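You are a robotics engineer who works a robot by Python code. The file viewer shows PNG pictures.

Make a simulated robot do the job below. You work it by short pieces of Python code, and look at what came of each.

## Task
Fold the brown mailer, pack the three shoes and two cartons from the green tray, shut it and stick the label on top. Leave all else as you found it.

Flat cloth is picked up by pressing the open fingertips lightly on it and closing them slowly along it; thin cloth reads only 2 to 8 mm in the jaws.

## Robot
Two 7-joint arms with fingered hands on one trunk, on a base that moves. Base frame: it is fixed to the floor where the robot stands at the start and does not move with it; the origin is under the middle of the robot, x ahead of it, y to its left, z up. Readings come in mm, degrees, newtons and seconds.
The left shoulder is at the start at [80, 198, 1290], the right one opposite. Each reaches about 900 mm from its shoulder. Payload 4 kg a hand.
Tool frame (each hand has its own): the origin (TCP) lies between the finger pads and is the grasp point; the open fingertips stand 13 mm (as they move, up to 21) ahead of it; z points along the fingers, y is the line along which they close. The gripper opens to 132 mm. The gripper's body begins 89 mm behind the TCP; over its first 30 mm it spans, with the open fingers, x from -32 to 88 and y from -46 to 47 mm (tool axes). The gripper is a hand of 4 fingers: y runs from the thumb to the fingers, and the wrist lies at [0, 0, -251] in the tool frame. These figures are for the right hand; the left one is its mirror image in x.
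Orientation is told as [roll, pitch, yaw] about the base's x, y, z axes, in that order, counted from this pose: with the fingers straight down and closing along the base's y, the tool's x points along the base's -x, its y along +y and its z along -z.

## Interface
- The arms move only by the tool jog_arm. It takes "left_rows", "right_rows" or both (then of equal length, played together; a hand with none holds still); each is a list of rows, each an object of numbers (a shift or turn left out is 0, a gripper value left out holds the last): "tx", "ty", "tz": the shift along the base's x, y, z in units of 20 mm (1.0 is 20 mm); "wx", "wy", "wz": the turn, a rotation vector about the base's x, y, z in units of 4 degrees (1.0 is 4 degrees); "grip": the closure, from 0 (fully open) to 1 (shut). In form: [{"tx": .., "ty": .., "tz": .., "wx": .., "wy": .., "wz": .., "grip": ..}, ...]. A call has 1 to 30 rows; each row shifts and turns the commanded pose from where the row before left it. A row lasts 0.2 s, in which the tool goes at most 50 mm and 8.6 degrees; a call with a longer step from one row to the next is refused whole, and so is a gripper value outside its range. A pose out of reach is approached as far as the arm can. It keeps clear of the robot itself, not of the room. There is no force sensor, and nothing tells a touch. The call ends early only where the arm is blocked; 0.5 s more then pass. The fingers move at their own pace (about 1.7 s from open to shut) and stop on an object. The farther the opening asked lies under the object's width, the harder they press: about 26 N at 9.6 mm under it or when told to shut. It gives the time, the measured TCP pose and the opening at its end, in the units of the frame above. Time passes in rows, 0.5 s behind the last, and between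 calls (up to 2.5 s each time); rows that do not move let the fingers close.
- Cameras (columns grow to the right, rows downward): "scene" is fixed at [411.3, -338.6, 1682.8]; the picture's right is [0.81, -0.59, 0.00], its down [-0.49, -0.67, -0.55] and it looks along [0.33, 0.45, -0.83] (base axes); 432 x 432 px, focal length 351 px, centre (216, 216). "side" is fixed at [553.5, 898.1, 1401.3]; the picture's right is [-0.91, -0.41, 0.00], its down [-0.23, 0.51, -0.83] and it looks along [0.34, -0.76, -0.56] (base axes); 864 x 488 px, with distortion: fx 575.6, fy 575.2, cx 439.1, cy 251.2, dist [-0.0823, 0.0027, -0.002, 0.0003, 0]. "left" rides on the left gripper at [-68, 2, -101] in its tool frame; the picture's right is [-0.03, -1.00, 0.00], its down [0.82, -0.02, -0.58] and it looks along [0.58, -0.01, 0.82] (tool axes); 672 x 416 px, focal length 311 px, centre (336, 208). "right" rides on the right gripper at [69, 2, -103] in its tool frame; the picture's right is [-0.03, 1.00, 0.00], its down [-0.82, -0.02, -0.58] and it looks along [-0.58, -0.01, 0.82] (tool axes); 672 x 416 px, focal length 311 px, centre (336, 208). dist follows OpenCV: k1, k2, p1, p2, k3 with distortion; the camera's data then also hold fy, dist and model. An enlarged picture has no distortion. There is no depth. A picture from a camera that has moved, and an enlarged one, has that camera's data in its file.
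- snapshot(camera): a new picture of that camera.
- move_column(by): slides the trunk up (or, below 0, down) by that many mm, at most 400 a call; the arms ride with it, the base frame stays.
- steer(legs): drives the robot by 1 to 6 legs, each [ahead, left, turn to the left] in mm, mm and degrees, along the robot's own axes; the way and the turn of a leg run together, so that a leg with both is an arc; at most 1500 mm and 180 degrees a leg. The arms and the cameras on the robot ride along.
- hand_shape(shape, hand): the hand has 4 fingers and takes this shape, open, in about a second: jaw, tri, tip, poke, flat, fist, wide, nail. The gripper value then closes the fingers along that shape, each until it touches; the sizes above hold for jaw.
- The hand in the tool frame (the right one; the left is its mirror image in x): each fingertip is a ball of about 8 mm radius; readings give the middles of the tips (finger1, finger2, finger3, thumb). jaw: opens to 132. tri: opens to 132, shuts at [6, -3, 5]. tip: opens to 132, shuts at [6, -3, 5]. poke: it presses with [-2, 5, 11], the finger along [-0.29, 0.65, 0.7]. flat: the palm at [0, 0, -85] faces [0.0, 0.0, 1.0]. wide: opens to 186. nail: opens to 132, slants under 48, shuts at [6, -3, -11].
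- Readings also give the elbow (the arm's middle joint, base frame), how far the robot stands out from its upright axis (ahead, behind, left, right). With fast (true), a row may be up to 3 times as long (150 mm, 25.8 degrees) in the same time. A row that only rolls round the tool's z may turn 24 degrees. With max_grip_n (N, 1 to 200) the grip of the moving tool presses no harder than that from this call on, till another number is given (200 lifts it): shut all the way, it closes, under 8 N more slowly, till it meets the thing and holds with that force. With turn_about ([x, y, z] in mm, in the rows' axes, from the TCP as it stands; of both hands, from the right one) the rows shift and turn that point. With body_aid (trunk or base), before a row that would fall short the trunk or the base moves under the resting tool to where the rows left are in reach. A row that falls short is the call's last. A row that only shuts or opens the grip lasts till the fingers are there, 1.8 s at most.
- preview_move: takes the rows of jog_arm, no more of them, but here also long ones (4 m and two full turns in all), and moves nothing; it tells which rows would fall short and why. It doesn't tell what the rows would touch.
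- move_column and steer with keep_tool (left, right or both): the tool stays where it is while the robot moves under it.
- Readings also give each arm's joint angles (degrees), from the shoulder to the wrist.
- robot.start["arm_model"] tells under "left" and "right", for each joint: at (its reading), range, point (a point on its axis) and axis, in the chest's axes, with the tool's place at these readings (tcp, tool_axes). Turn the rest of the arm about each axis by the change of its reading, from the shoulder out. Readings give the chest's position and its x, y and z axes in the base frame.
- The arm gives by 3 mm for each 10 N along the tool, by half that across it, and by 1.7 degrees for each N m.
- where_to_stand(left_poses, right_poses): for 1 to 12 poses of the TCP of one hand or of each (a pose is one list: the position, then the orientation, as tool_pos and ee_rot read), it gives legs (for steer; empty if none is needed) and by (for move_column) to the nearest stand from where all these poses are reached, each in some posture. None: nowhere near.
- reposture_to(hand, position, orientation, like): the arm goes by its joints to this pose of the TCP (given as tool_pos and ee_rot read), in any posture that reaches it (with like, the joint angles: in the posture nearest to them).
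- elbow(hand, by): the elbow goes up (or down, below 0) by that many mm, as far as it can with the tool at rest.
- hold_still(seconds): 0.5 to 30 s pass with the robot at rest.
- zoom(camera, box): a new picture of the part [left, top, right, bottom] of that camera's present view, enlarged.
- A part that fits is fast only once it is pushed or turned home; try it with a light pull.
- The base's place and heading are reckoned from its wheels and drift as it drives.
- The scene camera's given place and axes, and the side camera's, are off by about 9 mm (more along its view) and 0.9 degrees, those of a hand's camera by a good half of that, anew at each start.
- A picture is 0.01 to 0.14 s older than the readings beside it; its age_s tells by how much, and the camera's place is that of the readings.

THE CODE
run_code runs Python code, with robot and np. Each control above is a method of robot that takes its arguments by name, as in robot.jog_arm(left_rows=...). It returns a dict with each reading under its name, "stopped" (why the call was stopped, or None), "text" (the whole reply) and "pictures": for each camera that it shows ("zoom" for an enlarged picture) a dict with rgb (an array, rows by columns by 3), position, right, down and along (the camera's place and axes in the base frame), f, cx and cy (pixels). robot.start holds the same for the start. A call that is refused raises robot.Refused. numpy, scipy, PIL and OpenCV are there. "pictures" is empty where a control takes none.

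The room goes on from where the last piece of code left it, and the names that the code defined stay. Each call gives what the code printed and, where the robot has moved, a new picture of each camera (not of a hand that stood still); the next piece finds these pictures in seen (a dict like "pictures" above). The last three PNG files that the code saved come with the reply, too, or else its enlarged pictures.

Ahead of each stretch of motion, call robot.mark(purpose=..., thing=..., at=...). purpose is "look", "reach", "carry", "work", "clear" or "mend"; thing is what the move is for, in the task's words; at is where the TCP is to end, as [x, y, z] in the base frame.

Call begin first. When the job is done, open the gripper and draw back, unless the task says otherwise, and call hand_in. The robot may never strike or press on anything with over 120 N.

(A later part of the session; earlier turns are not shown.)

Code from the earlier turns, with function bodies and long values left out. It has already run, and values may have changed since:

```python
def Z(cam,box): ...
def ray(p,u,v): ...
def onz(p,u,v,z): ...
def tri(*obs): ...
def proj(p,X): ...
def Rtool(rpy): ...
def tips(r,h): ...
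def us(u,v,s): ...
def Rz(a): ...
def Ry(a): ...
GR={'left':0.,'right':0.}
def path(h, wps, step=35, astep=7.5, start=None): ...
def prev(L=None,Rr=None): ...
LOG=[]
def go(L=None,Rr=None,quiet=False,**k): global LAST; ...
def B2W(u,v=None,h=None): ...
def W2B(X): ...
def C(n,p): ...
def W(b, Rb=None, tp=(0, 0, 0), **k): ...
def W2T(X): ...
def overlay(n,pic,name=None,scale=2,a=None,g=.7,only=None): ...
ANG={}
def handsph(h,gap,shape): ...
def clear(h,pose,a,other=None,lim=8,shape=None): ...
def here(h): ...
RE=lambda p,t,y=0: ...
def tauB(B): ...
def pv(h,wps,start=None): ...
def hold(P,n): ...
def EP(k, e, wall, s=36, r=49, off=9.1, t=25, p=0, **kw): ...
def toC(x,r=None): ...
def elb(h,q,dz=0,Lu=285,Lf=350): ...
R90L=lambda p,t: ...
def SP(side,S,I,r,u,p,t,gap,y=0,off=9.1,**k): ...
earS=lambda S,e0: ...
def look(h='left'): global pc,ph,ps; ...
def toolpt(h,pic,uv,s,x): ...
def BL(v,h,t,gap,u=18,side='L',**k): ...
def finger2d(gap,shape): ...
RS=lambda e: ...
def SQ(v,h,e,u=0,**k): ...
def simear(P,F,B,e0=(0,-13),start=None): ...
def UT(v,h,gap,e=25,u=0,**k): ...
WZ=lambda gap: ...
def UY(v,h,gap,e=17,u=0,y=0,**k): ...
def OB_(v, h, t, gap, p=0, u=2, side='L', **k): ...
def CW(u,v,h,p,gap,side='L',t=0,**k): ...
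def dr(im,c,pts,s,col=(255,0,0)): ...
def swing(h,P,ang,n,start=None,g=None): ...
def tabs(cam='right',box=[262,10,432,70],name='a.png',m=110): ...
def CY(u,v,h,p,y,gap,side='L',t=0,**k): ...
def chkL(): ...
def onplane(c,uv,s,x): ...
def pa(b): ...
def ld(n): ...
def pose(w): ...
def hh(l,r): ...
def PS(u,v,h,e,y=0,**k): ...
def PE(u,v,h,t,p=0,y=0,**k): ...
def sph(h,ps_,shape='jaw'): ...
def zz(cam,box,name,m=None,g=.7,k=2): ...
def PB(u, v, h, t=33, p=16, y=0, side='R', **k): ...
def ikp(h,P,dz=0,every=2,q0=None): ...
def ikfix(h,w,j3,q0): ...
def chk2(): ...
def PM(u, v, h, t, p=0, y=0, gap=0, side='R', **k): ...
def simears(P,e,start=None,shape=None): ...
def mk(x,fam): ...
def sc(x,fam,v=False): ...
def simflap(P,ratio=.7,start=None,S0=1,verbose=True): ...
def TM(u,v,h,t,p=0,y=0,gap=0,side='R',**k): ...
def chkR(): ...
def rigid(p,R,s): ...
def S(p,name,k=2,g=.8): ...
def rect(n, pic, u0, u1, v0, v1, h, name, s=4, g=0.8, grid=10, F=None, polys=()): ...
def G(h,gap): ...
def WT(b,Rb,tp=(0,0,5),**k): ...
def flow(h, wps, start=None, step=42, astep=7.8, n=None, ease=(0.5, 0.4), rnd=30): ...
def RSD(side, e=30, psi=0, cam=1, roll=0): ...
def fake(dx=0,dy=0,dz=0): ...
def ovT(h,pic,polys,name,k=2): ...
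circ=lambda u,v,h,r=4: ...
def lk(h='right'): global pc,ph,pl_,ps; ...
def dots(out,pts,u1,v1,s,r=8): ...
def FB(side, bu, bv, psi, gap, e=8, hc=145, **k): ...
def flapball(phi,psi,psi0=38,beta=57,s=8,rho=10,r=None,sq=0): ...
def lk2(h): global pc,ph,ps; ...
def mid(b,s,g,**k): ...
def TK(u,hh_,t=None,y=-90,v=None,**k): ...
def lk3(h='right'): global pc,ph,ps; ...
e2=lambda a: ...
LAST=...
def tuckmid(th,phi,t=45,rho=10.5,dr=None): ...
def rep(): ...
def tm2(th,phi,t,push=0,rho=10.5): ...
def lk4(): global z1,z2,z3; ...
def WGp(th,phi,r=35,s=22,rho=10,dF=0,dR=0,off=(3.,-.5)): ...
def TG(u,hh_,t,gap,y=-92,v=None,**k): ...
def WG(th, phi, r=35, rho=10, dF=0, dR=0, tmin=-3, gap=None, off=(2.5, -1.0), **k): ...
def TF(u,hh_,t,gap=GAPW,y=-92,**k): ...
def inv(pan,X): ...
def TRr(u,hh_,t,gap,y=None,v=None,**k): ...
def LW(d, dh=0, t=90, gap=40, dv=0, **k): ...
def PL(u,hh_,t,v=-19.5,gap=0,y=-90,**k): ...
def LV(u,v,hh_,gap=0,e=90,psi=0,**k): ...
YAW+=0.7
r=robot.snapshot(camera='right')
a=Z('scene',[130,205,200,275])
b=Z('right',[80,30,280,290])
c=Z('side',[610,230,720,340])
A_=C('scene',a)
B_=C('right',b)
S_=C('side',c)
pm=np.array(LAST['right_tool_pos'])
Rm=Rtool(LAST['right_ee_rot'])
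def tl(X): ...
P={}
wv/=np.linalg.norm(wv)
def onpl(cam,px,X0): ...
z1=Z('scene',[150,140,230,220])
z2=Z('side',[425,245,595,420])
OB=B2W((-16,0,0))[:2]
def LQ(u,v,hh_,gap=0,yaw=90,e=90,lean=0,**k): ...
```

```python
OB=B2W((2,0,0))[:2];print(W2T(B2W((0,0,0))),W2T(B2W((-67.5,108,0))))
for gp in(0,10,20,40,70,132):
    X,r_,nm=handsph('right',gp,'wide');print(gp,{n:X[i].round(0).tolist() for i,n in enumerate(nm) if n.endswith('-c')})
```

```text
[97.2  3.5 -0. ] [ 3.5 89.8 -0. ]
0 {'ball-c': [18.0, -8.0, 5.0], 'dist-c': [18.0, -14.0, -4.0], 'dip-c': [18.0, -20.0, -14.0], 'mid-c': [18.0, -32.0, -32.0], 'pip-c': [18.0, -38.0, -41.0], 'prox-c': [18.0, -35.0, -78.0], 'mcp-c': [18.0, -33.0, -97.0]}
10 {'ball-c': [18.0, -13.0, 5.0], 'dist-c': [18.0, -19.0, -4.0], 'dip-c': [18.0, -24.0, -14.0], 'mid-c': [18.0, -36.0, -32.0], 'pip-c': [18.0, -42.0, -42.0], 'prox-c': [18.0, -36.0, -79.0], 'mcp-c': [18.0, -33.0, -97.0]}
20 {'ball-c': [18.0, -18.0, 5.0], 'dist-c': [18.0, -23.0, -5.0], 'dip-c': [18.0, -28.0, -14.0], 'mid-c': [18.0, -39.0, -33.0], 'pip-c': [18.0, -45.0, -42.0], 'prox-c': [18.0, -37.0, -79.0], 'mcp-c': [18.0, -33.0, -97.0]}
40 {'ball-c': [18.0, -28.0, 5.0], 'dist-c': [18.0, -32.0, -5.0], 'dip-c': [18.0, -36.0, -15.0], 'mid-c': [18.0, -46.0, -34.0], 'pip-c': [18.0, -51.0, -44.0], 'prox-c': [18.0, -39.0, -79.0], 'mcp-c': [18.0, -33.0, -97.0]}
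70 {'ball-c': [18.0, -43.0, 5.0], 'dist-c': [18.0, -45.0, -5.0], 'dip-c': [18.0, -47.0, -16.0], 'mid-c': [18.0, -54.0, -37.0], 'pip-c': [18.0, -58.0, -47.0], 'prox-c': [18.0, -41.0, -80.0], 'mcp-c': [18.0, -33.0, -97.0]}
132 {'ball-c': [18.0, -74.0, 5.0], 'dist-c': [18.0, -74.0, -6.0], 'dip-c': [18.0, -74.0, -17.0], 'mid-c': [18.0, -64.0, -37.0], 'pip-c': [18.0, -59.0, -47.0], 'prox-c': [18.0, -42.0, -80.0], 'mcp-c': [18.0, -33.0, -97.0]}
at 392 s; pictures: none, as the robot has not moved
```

```python
p,R,g=here('right');print(W2T(p+R@[0,0,5]),g)
for w1,w2 in[((38,-228,180,36),(125,-205,190,50)),((38,-222,182,32),(125,-200,190,45))]:
    wr=[WT(w1[:3],RE(0,w1[3],-86),g=G('right',126),r=20),WT(w2[:3],RE(0,w2[3],-82),g=G('right',50))]
    Rr=flow('right',wr,step=26,ease=(.5,.4));print(len(Rr));prev(None,Rr);print([x[1] for x in ikp('right',Rr,every=1)])
    print([hh(here('left'),r)[0] for r in Rr])
    print([(W2T(p+R@[0,-(186*(1-g))/2-8,5])+[10,0,-106]).round().tolist() for p,R,g in Rr])
def RP(bu,bh,t,gap,v=-15,**k): return W((bu,v,bh),RE(0,t,-90),(0,-(gap/2+8),5),g=G('right',gap),**k)
for t,gap in[(50,12),(45,12),(55,30),(65,60),(75,100)]:
    w=RP(-42,82,t,gap);rr=(w['p'],w['R'],w['g']);o=[]
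    for yw in(0,30,45,60,75):
        for uc in(18,37):
            l=LQ(uc,-19.5,75,0,yw);o.append((yw,uc,hh((l['p'],l['R'],1.),rr)[0]))
    print(t,gap,clear('right',rr,ANG,None,6),[(a,b,float(c)) for a,b,c in o],ikp('right',Rr+path('right',[w],start=Rr[-1][:2]))[-1][1])
for yw in(30,45,60,75):print(yw,ikp('left',path('left',[LV(45,0,125),LQ(18,-19.5,75,0,yw)]))[-1])
```

```text
[  13.7 -232.1  153.5] 0.29032258064516125
6
every row is in reach
right fingertips at the last pose, as now bent (base frame): [[766.0, 109.0, 1064.0], [762.0, 74.0, 1064.0], [672.0, 81.0, 955.0], [675.0, 117.0, 954.0]]
[[7, -55, 74, 103, 39, -103, 23], [5, -53, 78, 100, 40, -107, 26], [4, -49, 80, 95, 40, -108, 28], [3, -45, 78, 94, 38, -103, 26], [3, -41, 75, 92, 36, -97, 22], [3, -38, 72, 91, 35, -92, 20], [2, -36, 71, 90, 34, -89, 18]]
[np.float64(133.1), np.float64(125.0), np.float64(114.3), np.float64(103.7), np.float64(95.7), np.float64(91.2)]
[[-23.0, -234.0, 16.0], [0.0, -230.0, 32.0], [35.0, -224.0, 40.0], [70.0, -217.0, 47.0], [97.0, -211.0, 54.0], [114.0, -208.0, 59.0]]
6
every row is in reach
right fingertips at the last pose, as now bent (base frame): [[771.0, 114.0, 1059.0], [768.0, 78.0, 1060.0], [668.0, 86.0, 959.0], [671.0, 122.0, 958.0]]
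[[7, -55, 74, 103, 39, -103, 23], [5, -53, 80, 98, 40, -109, 28], [3, -48, 84, 90, 41, -114, 33], [2, -43, 82, 88, 40, -110, 31], [1, -39, 79, 87, 38, -105, 27], [1, -36, 77, 85, 36, -100, 24], [1, -34, 75, 84, 35, -97, 22]]
[np.float64(130.4), np.float64(119.2), np.float64(108.1), np.float64(97.6), np.float64(89.7), np.float64(85.3)]
[[-25.0, -232.0, 18.0], [-4.0, -225.0, 37.0], [30.0, -219.0, 44.0], [66.0, -212.0, 50.0], [95.0, -207.0, 57.0], [112.0, -203.0, 61.0]]
50 12 [] [(0, 18, -7.4), (0, 37, 9.1), (30, 18, -7.1), (30, 37, 7.1), (45, 18, -9.8), (45, 37, 7.2), (60, 18, -4.1), (60, 37, 13.6), (75, 18, 1.7), (75, 37, 20.0)] [-31, -38, 59, 88, 6, -72, 37]
45 12 [] [(0, 18, -10.8), (0, 37, 7.0), (30, 18, -9.0), (30, 37, 5.1), (45, 18, -13.6), (45, 37, 5.1), (60, 18, -5.8), (60, 37, 11.6), (75, 18, 0.0), (75, 37, 18.3)] [-30, -36, 63, 85, 11, -80, 38]
55 30 [] [(0, 18, -12.1), (0, 37, -3.0), (30, 18, -8.7), (30, 37, -3.6), (45, 18, -14.1), (45, 37, -5.3), (60, 18, -8.0), (60, 37, 2.4), (75, 18, -0.7), (75, 37, 13.0)] [-31, -39, 56, 91, 1, -65, 37]
65 60 [] [(0, 18, -14.7), (0, 37, -3.9), (30, 18, -7.4), (30, 37, -3.0), (45, 18, -17.3), (45, 37, -6.6), (60, 18, -11.3), (60, 37, -1.4), (75, 18, -1.9), (75, 37, 7.7)] [-33, -40, 50, 95, -10, -51, 38]
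75 100 [] [(0, 18, -22.0), (0, 37, -5.4), (30, 18, -14.0), (30, 37, -5.2), (45, 18, -20.9), (45, 37, -7.5), (60, 18, -21.4), (60, 37, -4.8), (75, 18, -14.8), (75, 37, 1.3)] [-34, -39, 43, 99, -24, -39, 45]
30 (6, [-21, 16, 67, 16, 43, -123, 108])
45 (8, [-21, 16, 69, 13, 42, -121, 122])
60 (10, [-21, 16, 70, 11, 41, -119, 136])
75 (12, [-21, 17, 72, 8, 40, -118, 150])
at 392 s; pictures: scene, side
```

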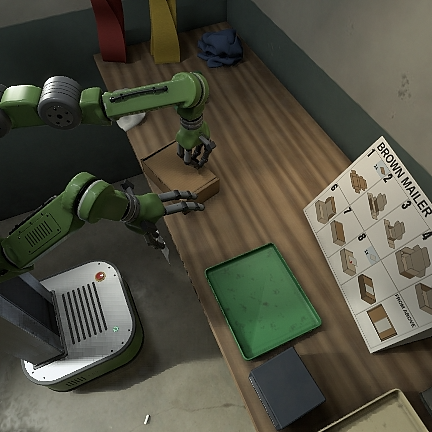

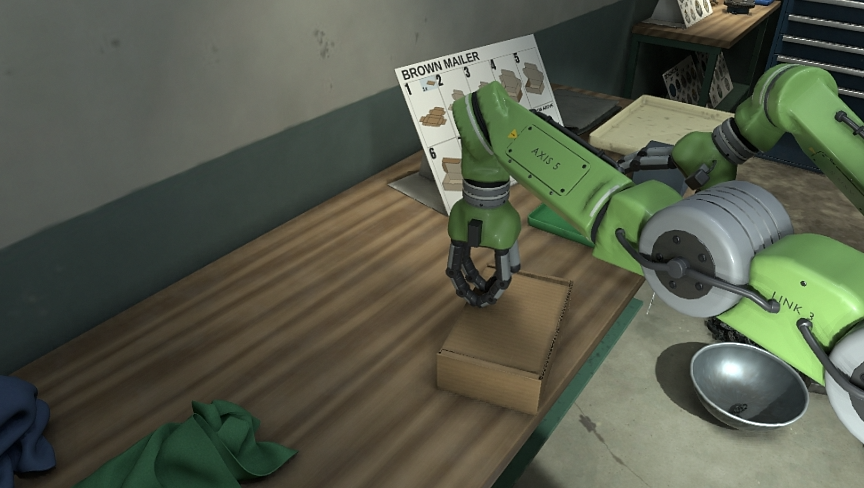

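```python
wr=[WT((38,-222,184),RE(0,32,-86),g=G('right',126),r=20),WT((125,-200,195),RE(0,45,-82),g=G('right',40))]
Rr=flow('right',wr,step=24,ease=(.5,.35),n=8)
L=flow('left',[LV(47,-15,105,0,88,r=15),LV(38,62,122,0,78)],n=8)
print(min(hh(l,r)[0] for l,r in zip(L,Rr)))
robot.mark(purpose='mend',thing='label',at=wr[-1]['p'].round().tolist())
go(L,Rr)
print(W2T(tips(LAST,'right')),LAST['right_fingertips'])
a=Z('scene',[170,160,260,250]);S(a,'a.png',2.4,.65)
b=robot.snapshot(camera='right')['pictures']['right'];S(b,'b.png',2,.7)
c=Z('side',[480,150,660,320]);S(c,'c.png',1.8,.7)
```

```text
126.0
left B [ 36.4  64.2 129.5] err [-1.6  1.1  2.6] aerr 0.4 gap 0.0 q [-6, 1, 81, 27, 59, -131, 72]
right B [ -30.4 -201.8  198.1] err [ 0.2  1.4 -0.5] aerr 0.2 gap 81.2 q [1, -33, 74, 85, 36, -98, 23]
t 394.0 chest z 1288.3
[[ 154.8 -175.9  226.5]
 [ 159.4 -211.3  226. ]
 [  96.7 -220.7  162.2]
 [  88.2 -185.4  158.8]] [[18.2, 45.9, 5.5], [-17.5, 45.2, 5.6], [-17.9, -44.8, 6.0], [18.3, -49.6, 6.0]]
at 394 s; pictures: scene, right, left, side, a.png, b.png, c.png
```

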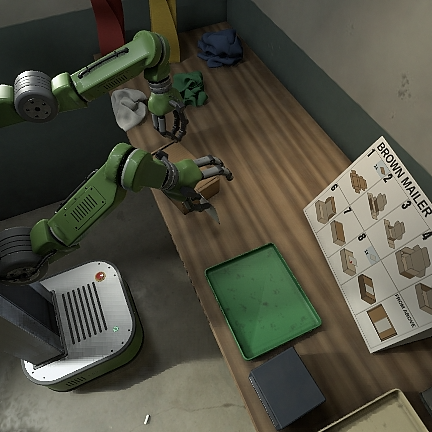

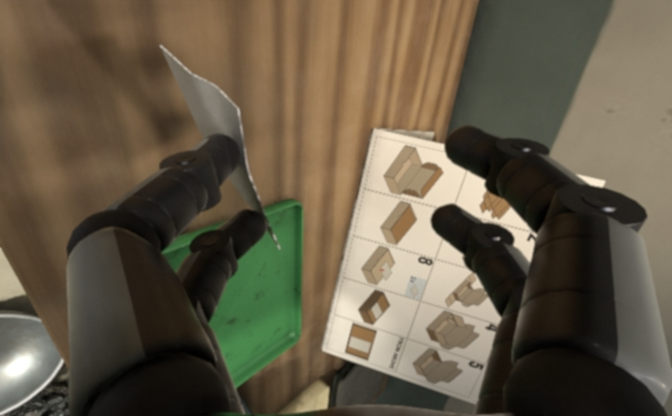

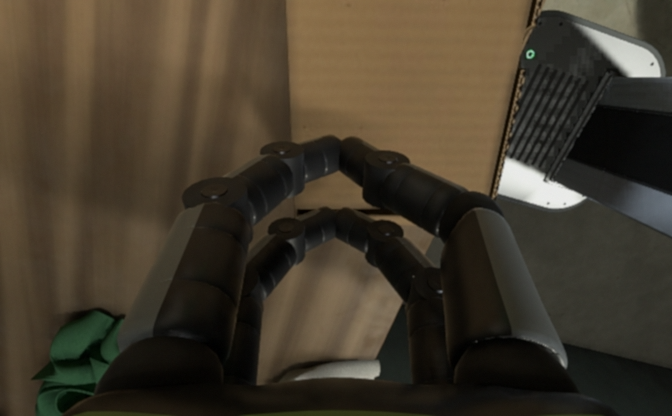

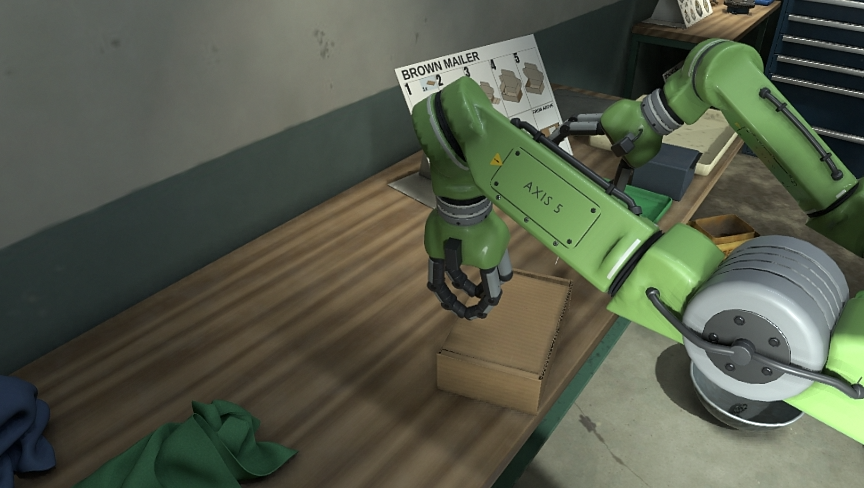

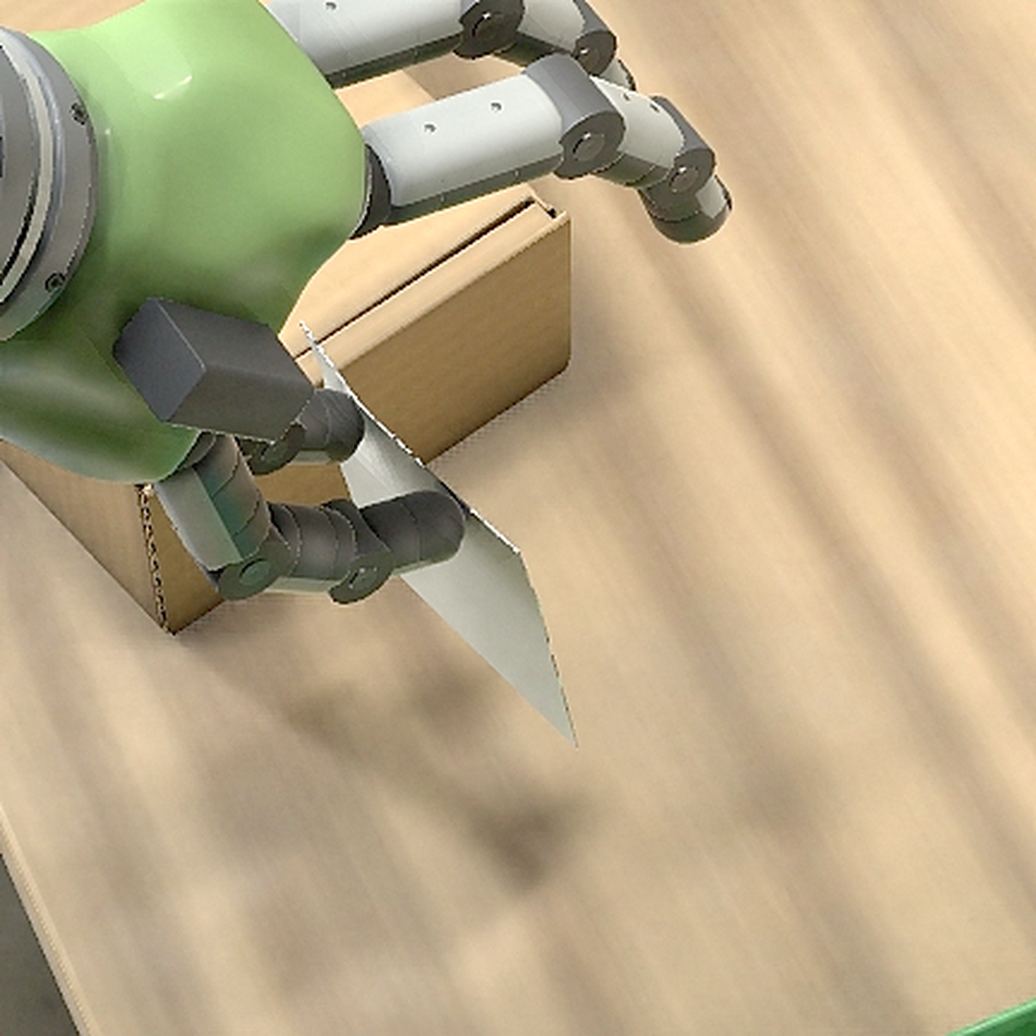

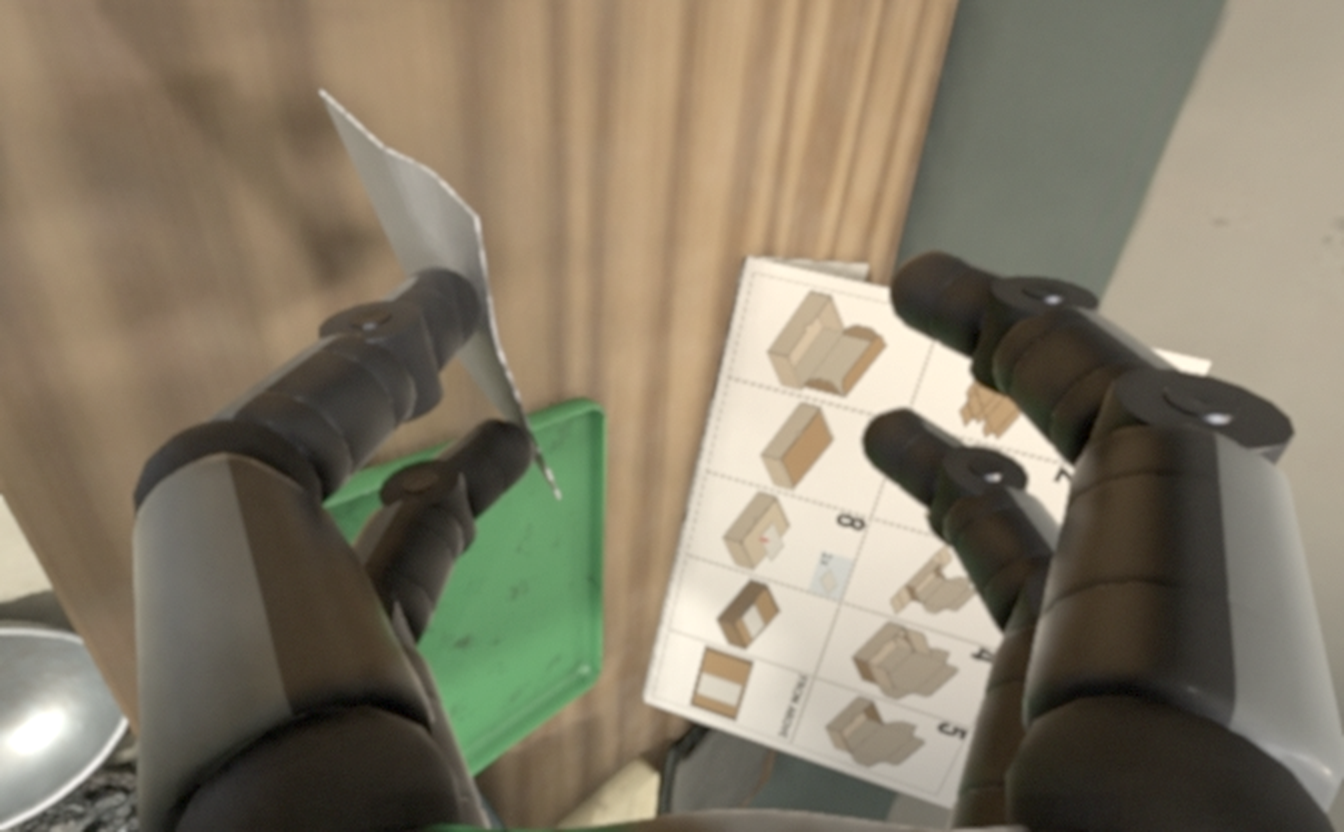

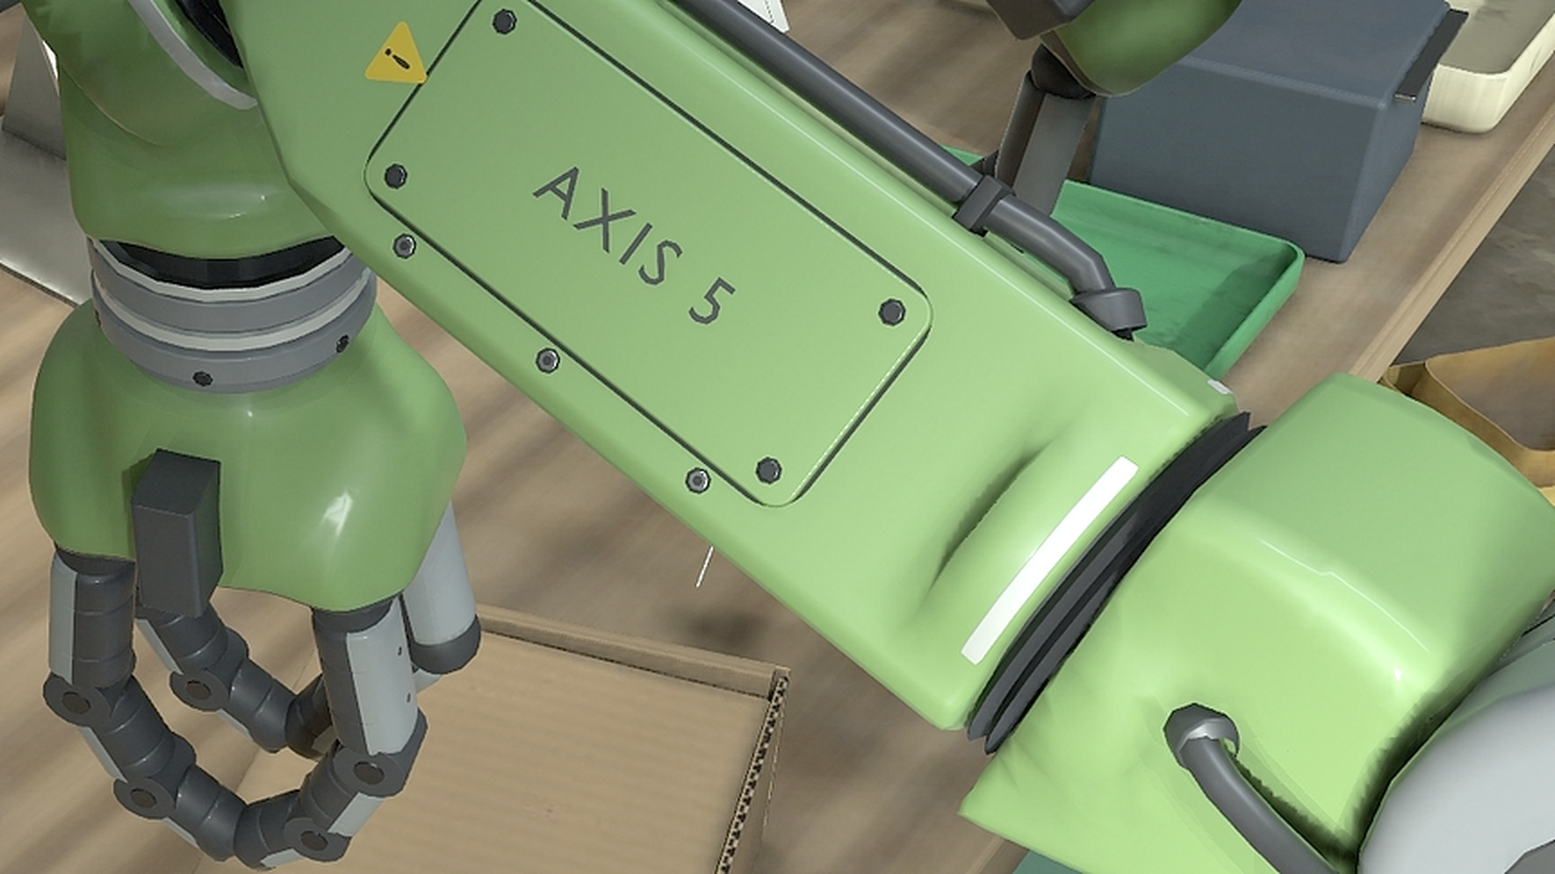

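```python
import re,json
def tipsnow(h):
    t=robot.preview_move(**{h+'_rows':[{'tx':0}]})['text'];X=np.array(json.loads(re.search(r'\(base frame\): (\[\[.*?\]\])',t).group(1)));return X
X=tipsnow('right');pm=np.array(LAST['right_tool_pos']);Rm=Rtool(LAST['right_ee_rot']);print(((X-pm)@Rm).round(1),GR)
r_=LOG[-2];print(((np.array([[663.0, 103.0, 1016.0], [657.0, 67.0, 1016.0], [546.0, 84.0, 929.0], [550.0, 119.0, 928.0]])-np.array(r_['right_tool_pos']))@Rtool(r_['right_ee_rot'])).round(1))
a=Z('scene',[190,183,230,229]);S(a,'a.png',2.4,.65)
b=Z('right',[140,30,360,280]);S(b,'b.png',2,.7)
c=Z('right',[190,90,330,260]);S(c,'c.png',2,.7)
```

```text
[[ 17.6  44.9   5.1]
 [-17.5  44.8   5. ]
 [-17.4 -45.2   5.7]
 [ 18.5 -49.3   5.7]] {'left': np.float64(1.0), 'right': np.float64(0.7849462365591398)}
[[ 19.9  71.    5.8]
 [-16.6  70.4   4.9]
 [-16.  -71.6   5.9]
 [ 19.2 -73.2   6.3]]
at 394 s; pictures: scene, side, a.png, b.png, c.png
```

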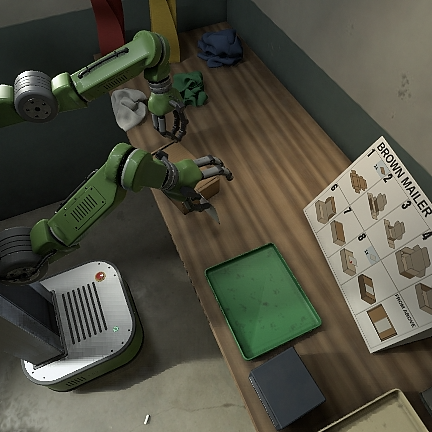

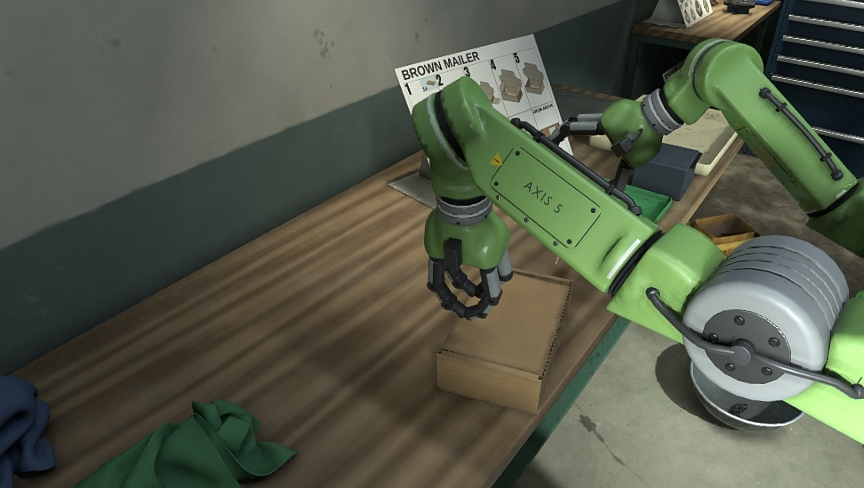

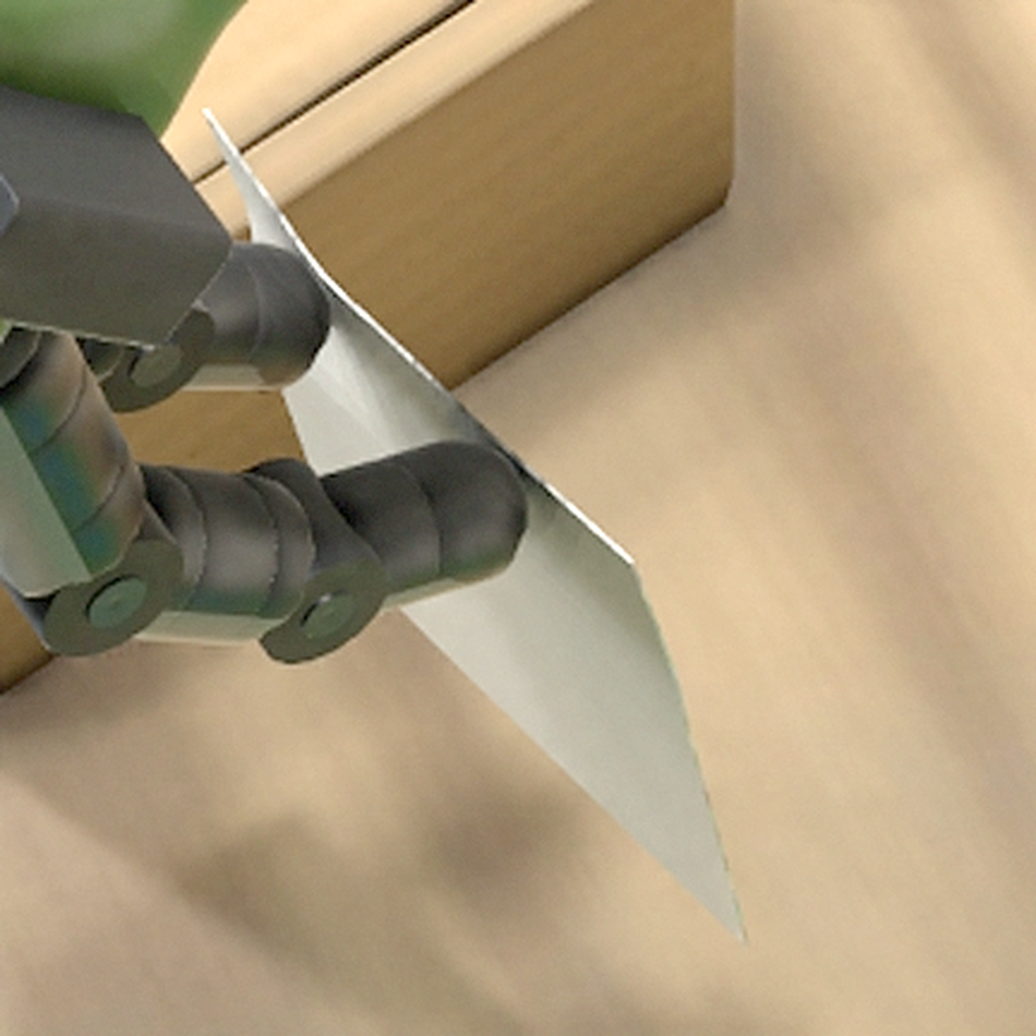

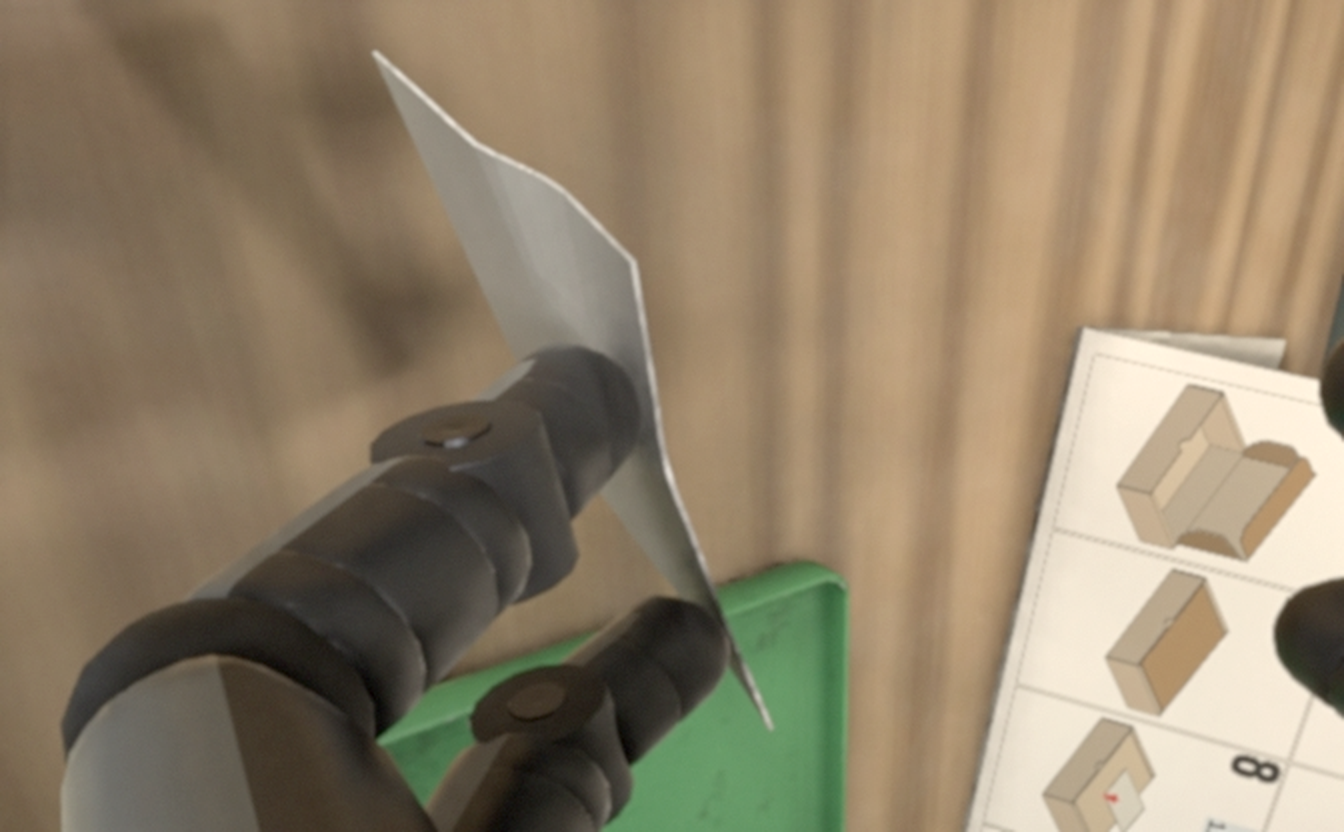

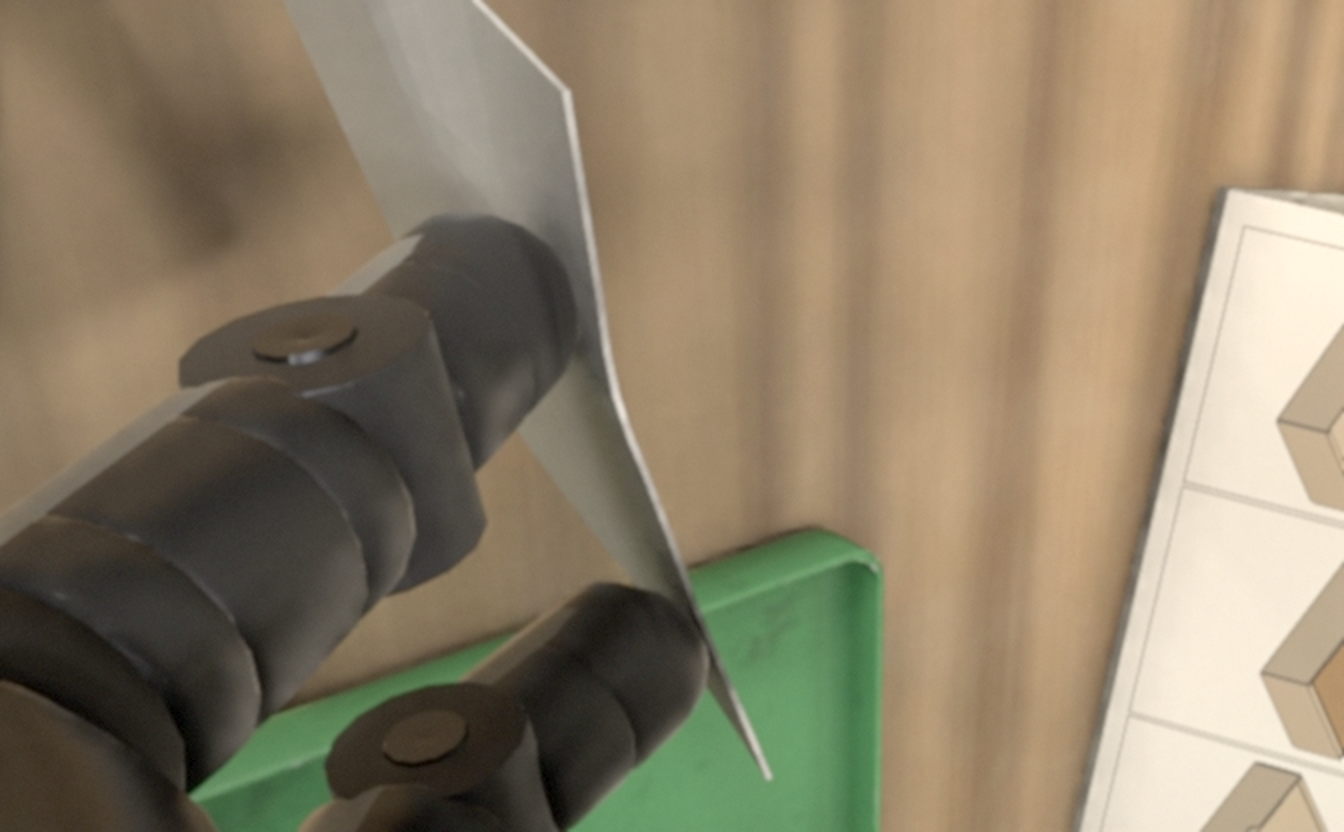

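```python
def onx(cam,px,r_,x):
    pm=np.array(r_['right_tool_pos']);Rm=Rtool(r_['right_ee_rot']);o,d=ray(cam,*px);o=Rm.T@(o-pm);d=Rm.T@d
    return o+d*(x-o[0])/d[0]
A2=C('scene',a)
for nm,cam,r_,fing,lab in[('132',A_,LOG[-2],[(313,572),(412,630),(487,608)],[(580,670),(570,770),(607,915)]),('81',A2,LAST,[(120,600),(330,610),(468,505)],[(635,565),(672,665),(745,940)])]:
    F_=[onx(cam,us(*p,2.4),r_,x) for p,x in zip(fing,(-27+2,-27+2,-18+2))];L_=[onx(cam,us(*p,2.4),r_,-37.5+2) for p in lab]
    ang=lambda d:round(np.degrees(np.arctan2(d[1],d[2])),1)
    print(nm,np.round(F_,1).tolist(),'link',ang(F_[2]-F_[1]),'| label',np.round(L_,1).tolist(),'tab',ang(L_[1]-L_[0]),'rest',ang(L_[2]-L_[1]),'len',np.linalg.norm(L_[2]-L_[0]).round(1))
B2=C('right',b)
for x in(37.5,):
    Q=[onx(B2,us(*p,2),LAST,x) for p in[(635,262),(555,185),(478,145),(375,52)]];print(np.round(Q,1).tolist(),[ang(Q[i+1]-Q[i]) for i in range(3)],[np.linalg.norm(Q[i+1]-Q[i]).round(1) for i in range(3)])
print(onx(B2,us(770,728,2),LAST,-37.5))
print(LAST['text'])
```

```text
132 [[-25.0, -59.3, -47.2], [-25.0, -68.2, -16.0], [-16.0, -69.2, 8.7]] link -2.3 | label [[-35.5, -60.9, 11.5], [-35.5, -84.3, 32.3], [-35.5, -119.4, 77.4]] tab -48.4 rest -37.9 len 88.2
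81 [[-25.0, -59.0, -42.7], [-25.0, -56.6, -10.6], [-16.0, -46.7, 11.3]] link 24.4 | label [[-35.5, -36.7, 14.7], [-35.5, -49.7, 34.0], [-35.5, -89.3, 86.7]] tab -34.0 rest -36.9 len 89.1
[[37.5, -37.8, 0.2], [37.5, -57.3, 35.4], [37.5, -78.4, 63.9], [37.5, -153.1, 189.5]] [np.float64(-29.0), np.float64(-36.5), np.float64(-30.7)] [np.float64(40.3), np.float64(35.4), np.float64(146.1)]
[-37.5 -36.4  13.2]
time: 394.0
left_tool_pos: [770.6, 369.0, 949.3]
left_ee_rot: [0.2, -11.8, -87.7]
left_finger_gap: 0.0
left_shape: wide
left_fingertips: [[-18.1, 3.2, 5.5], [18.0, 3.7, 4.4], [17.8, -5.2, 4.3], [-18.6, -5.4, 3.9]]
left_joint angles: [-6.5, 0.9, 81.0, 26.9, 59.1, -131.2, 72.0]
left_elbow: [480.5, 514.3, 1131.2]
right_tool_pos: [716.3, 100.2, 1017.9]
right_ee_rot: [44.9, -0.1, -94.6]
right_finger_gap: 81.2
right_shape: wide
right_fingertips: [[18.2, 45.9, 5.5], [-17.5, 45.2, 5.6], [-17.9, -44.8, 6.0], [18.3, -49.6, 6.0]]
right_joint angles: [1.2, -33.3, 74.2, 85.4, 36.1, -98.0, 22.7]
right_elbow: [278.4, 176.8, 1046.8]
left joints allow a turn about the tool's z of: [270.0, -110.0]
right joints allow a turn about the tool's z of: [150.0, -200.0]
trunk travel left (down, up): [-697.0, 143.0]
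robot x, y, heading: [197.3, 396.1, -12.1]
stands out: [619.0, 275.0, 275.0, 275.0]
chest position: [197.8, 395.5, 1288.3]
chest axes: [[0.9776, -0.2105, -0.0021], [0.2105, 0.9776, 0.0], [0.002, -0.0005, 1.0]]
at 394 s; pictures: none, as the robot has not moved
```

```python
w1=PL(-25,195,64,v=-165,gap=12,y=-94)
Rr=flow('right',[w1],n=6)
Rr=[(p,R,G('right',12)) if i>0 else (p,R,g) for i,(p,R,g) in enumerate(Rr)]
print([x[1] for x in ikp('right',Rr)])
robot.mark(purpose='mend',thing='label',at=w1['p'].round().tolist())
go(None,Rr,max_grip_n=200)
print(LAST['right_fingertips'])
a=Z('scene',[165,150,255,240]);S(a,'a.png',2.4,.65)
b=robot.snapshot(camera='right')['pictures']['right'];S(b,'b.png',2,.7)
```

```text
[[1, -33, 74, 85, 36, -98, 23], [0, -36, 69, 92, 33, -88, 18], [-2, -40, 63, 98, 29, -73, 12], [-3, -41, 59, 101, 26, -65, 9]]
left B [ 36.4  63.8 129.3] err [-1.6  0.7  2.4] aerr 0.4 gap 0.0 q [-6, 1, 81, 27, 59, -131, 72]
right B [ -29.2 -162.5  196.3] err [ 0.1  2.2 -0.9] aerr 0.4 gap 16.4 q [-3, -42, 59, 101, 26, -64, 8]
t 395.8 chest z 1288.2
[[17.6, 4.4, 0.2], [-18.3, 6.1, 0.9], [-17.4, -6.3, 1.7], [18.0, -9.7, 1.1]]
at 396 s; pictures: scene, right, side, a.png, b.png
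```

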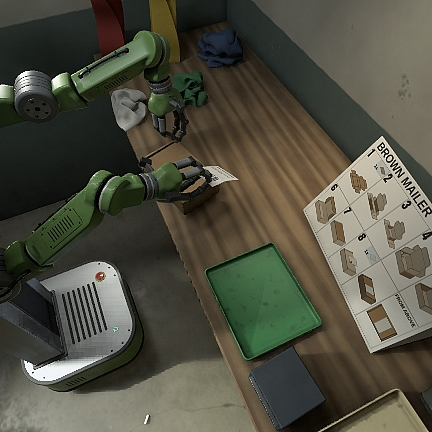

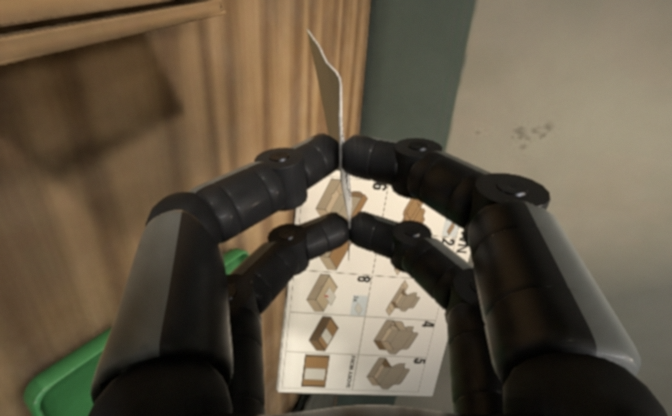

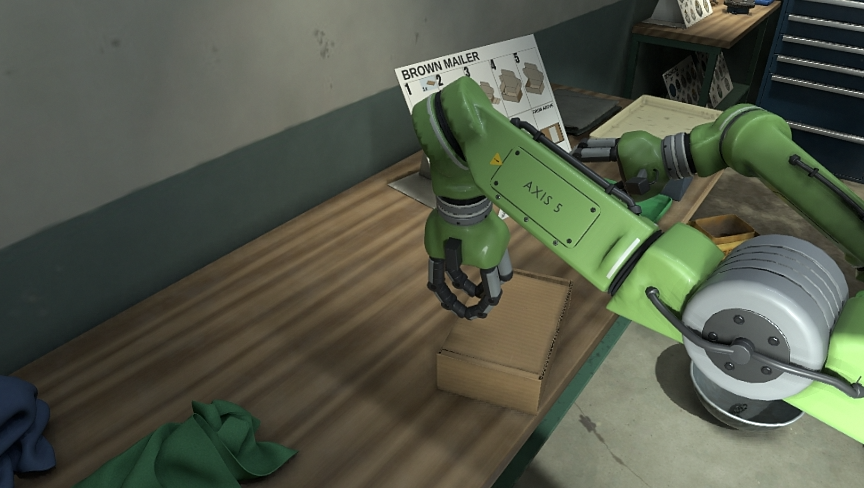

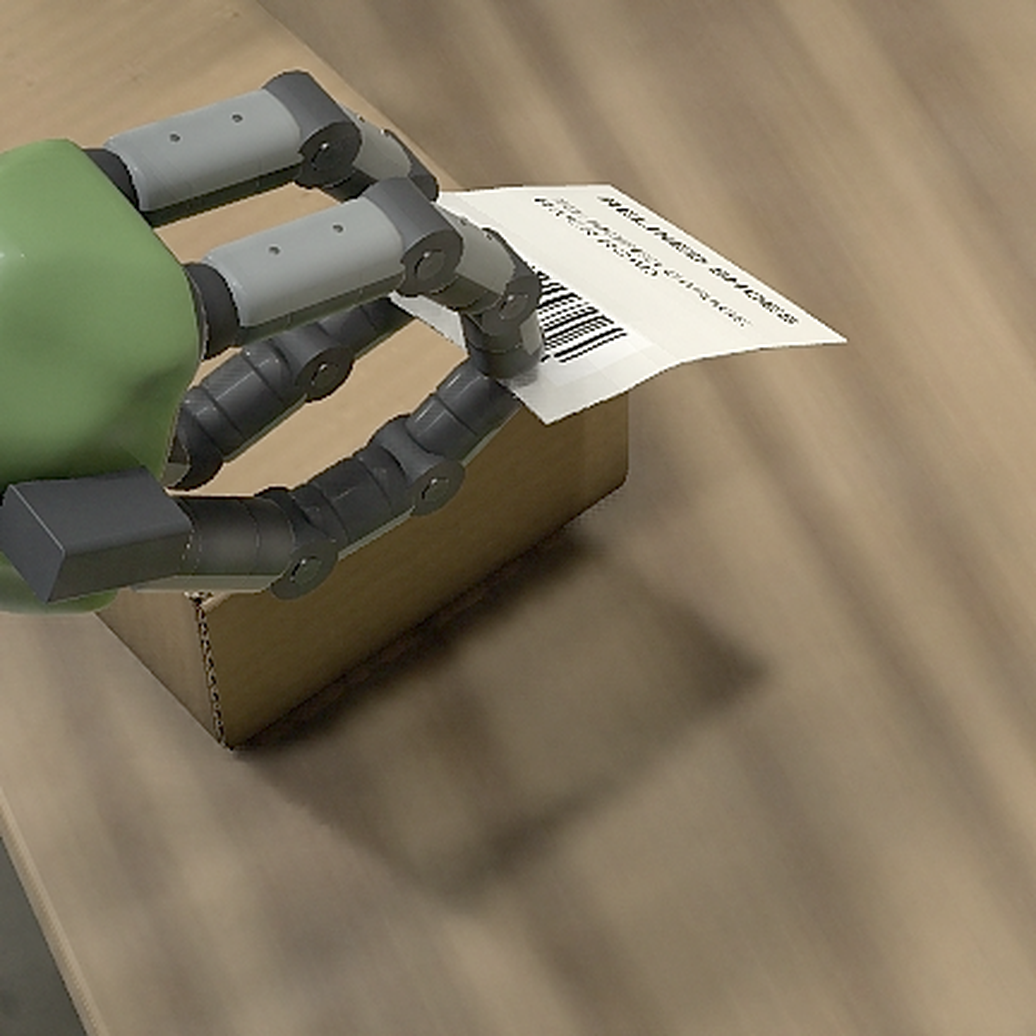

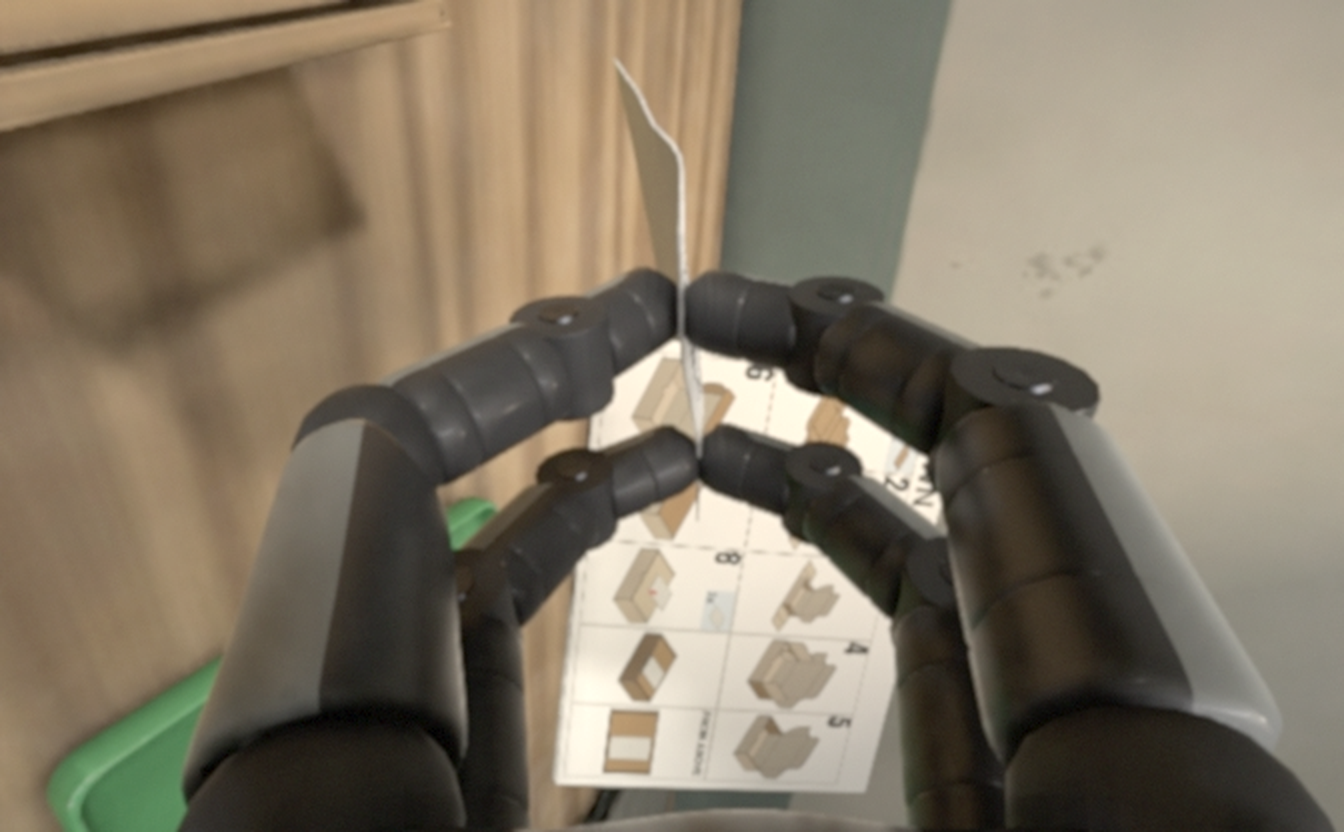

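```python
c=Z('side',[470,170,560,250]);S(c,'c.png',1.6,.7)
A2=C('scene',a);B2=C('right',b)
pm=np.array(LAST['right_tool_pos']);Rm=Rtool(LAST['right_ee_rot'])
X,e=tri((A2,*us(610,185,2.4)),(B2,*us(617,62,2)));print('farL',tl(X),W2B(X).round(1),e)
Xr=onz(A2,*us(847,341,2.4),X[2]);print('farR',tl(Xr),W2B(Xr).round(1),np.linalg.norm(Xr-X))
X2,e=tri((A2,*us(548,423,2.4)),(B2,*us(698,520,2)));print('nearR',tl(X2),W2B(X2).round(1),e,np.linalg.norm(X2-Xr))
print(np.round((tipsnow('right')-pm)@Rm,1))
```

```text
farL [ 50.8 -19.1 100.2] [  55.8 -117.4  135.3] [0.5259575019464914, 0.5259575019463792]
farR [-20.1 -12.1 115.2] [  67.6 -189.3  135.3] 72.80624013038619
nearR [-37.6  -0.6   3. ] [ -29.3 -200.2  194.6] [0.03992713840078816, 0.03992713840076685] 114.08823649505355
[[ 17.5   4.   -0.8]
 [-18.5   6.5  -0.1]
 [-18.5  -6.5   0.7]
 [ 17.5  -9.9   0.4]]
at 396 s; pictures: scene, side, c.png
```

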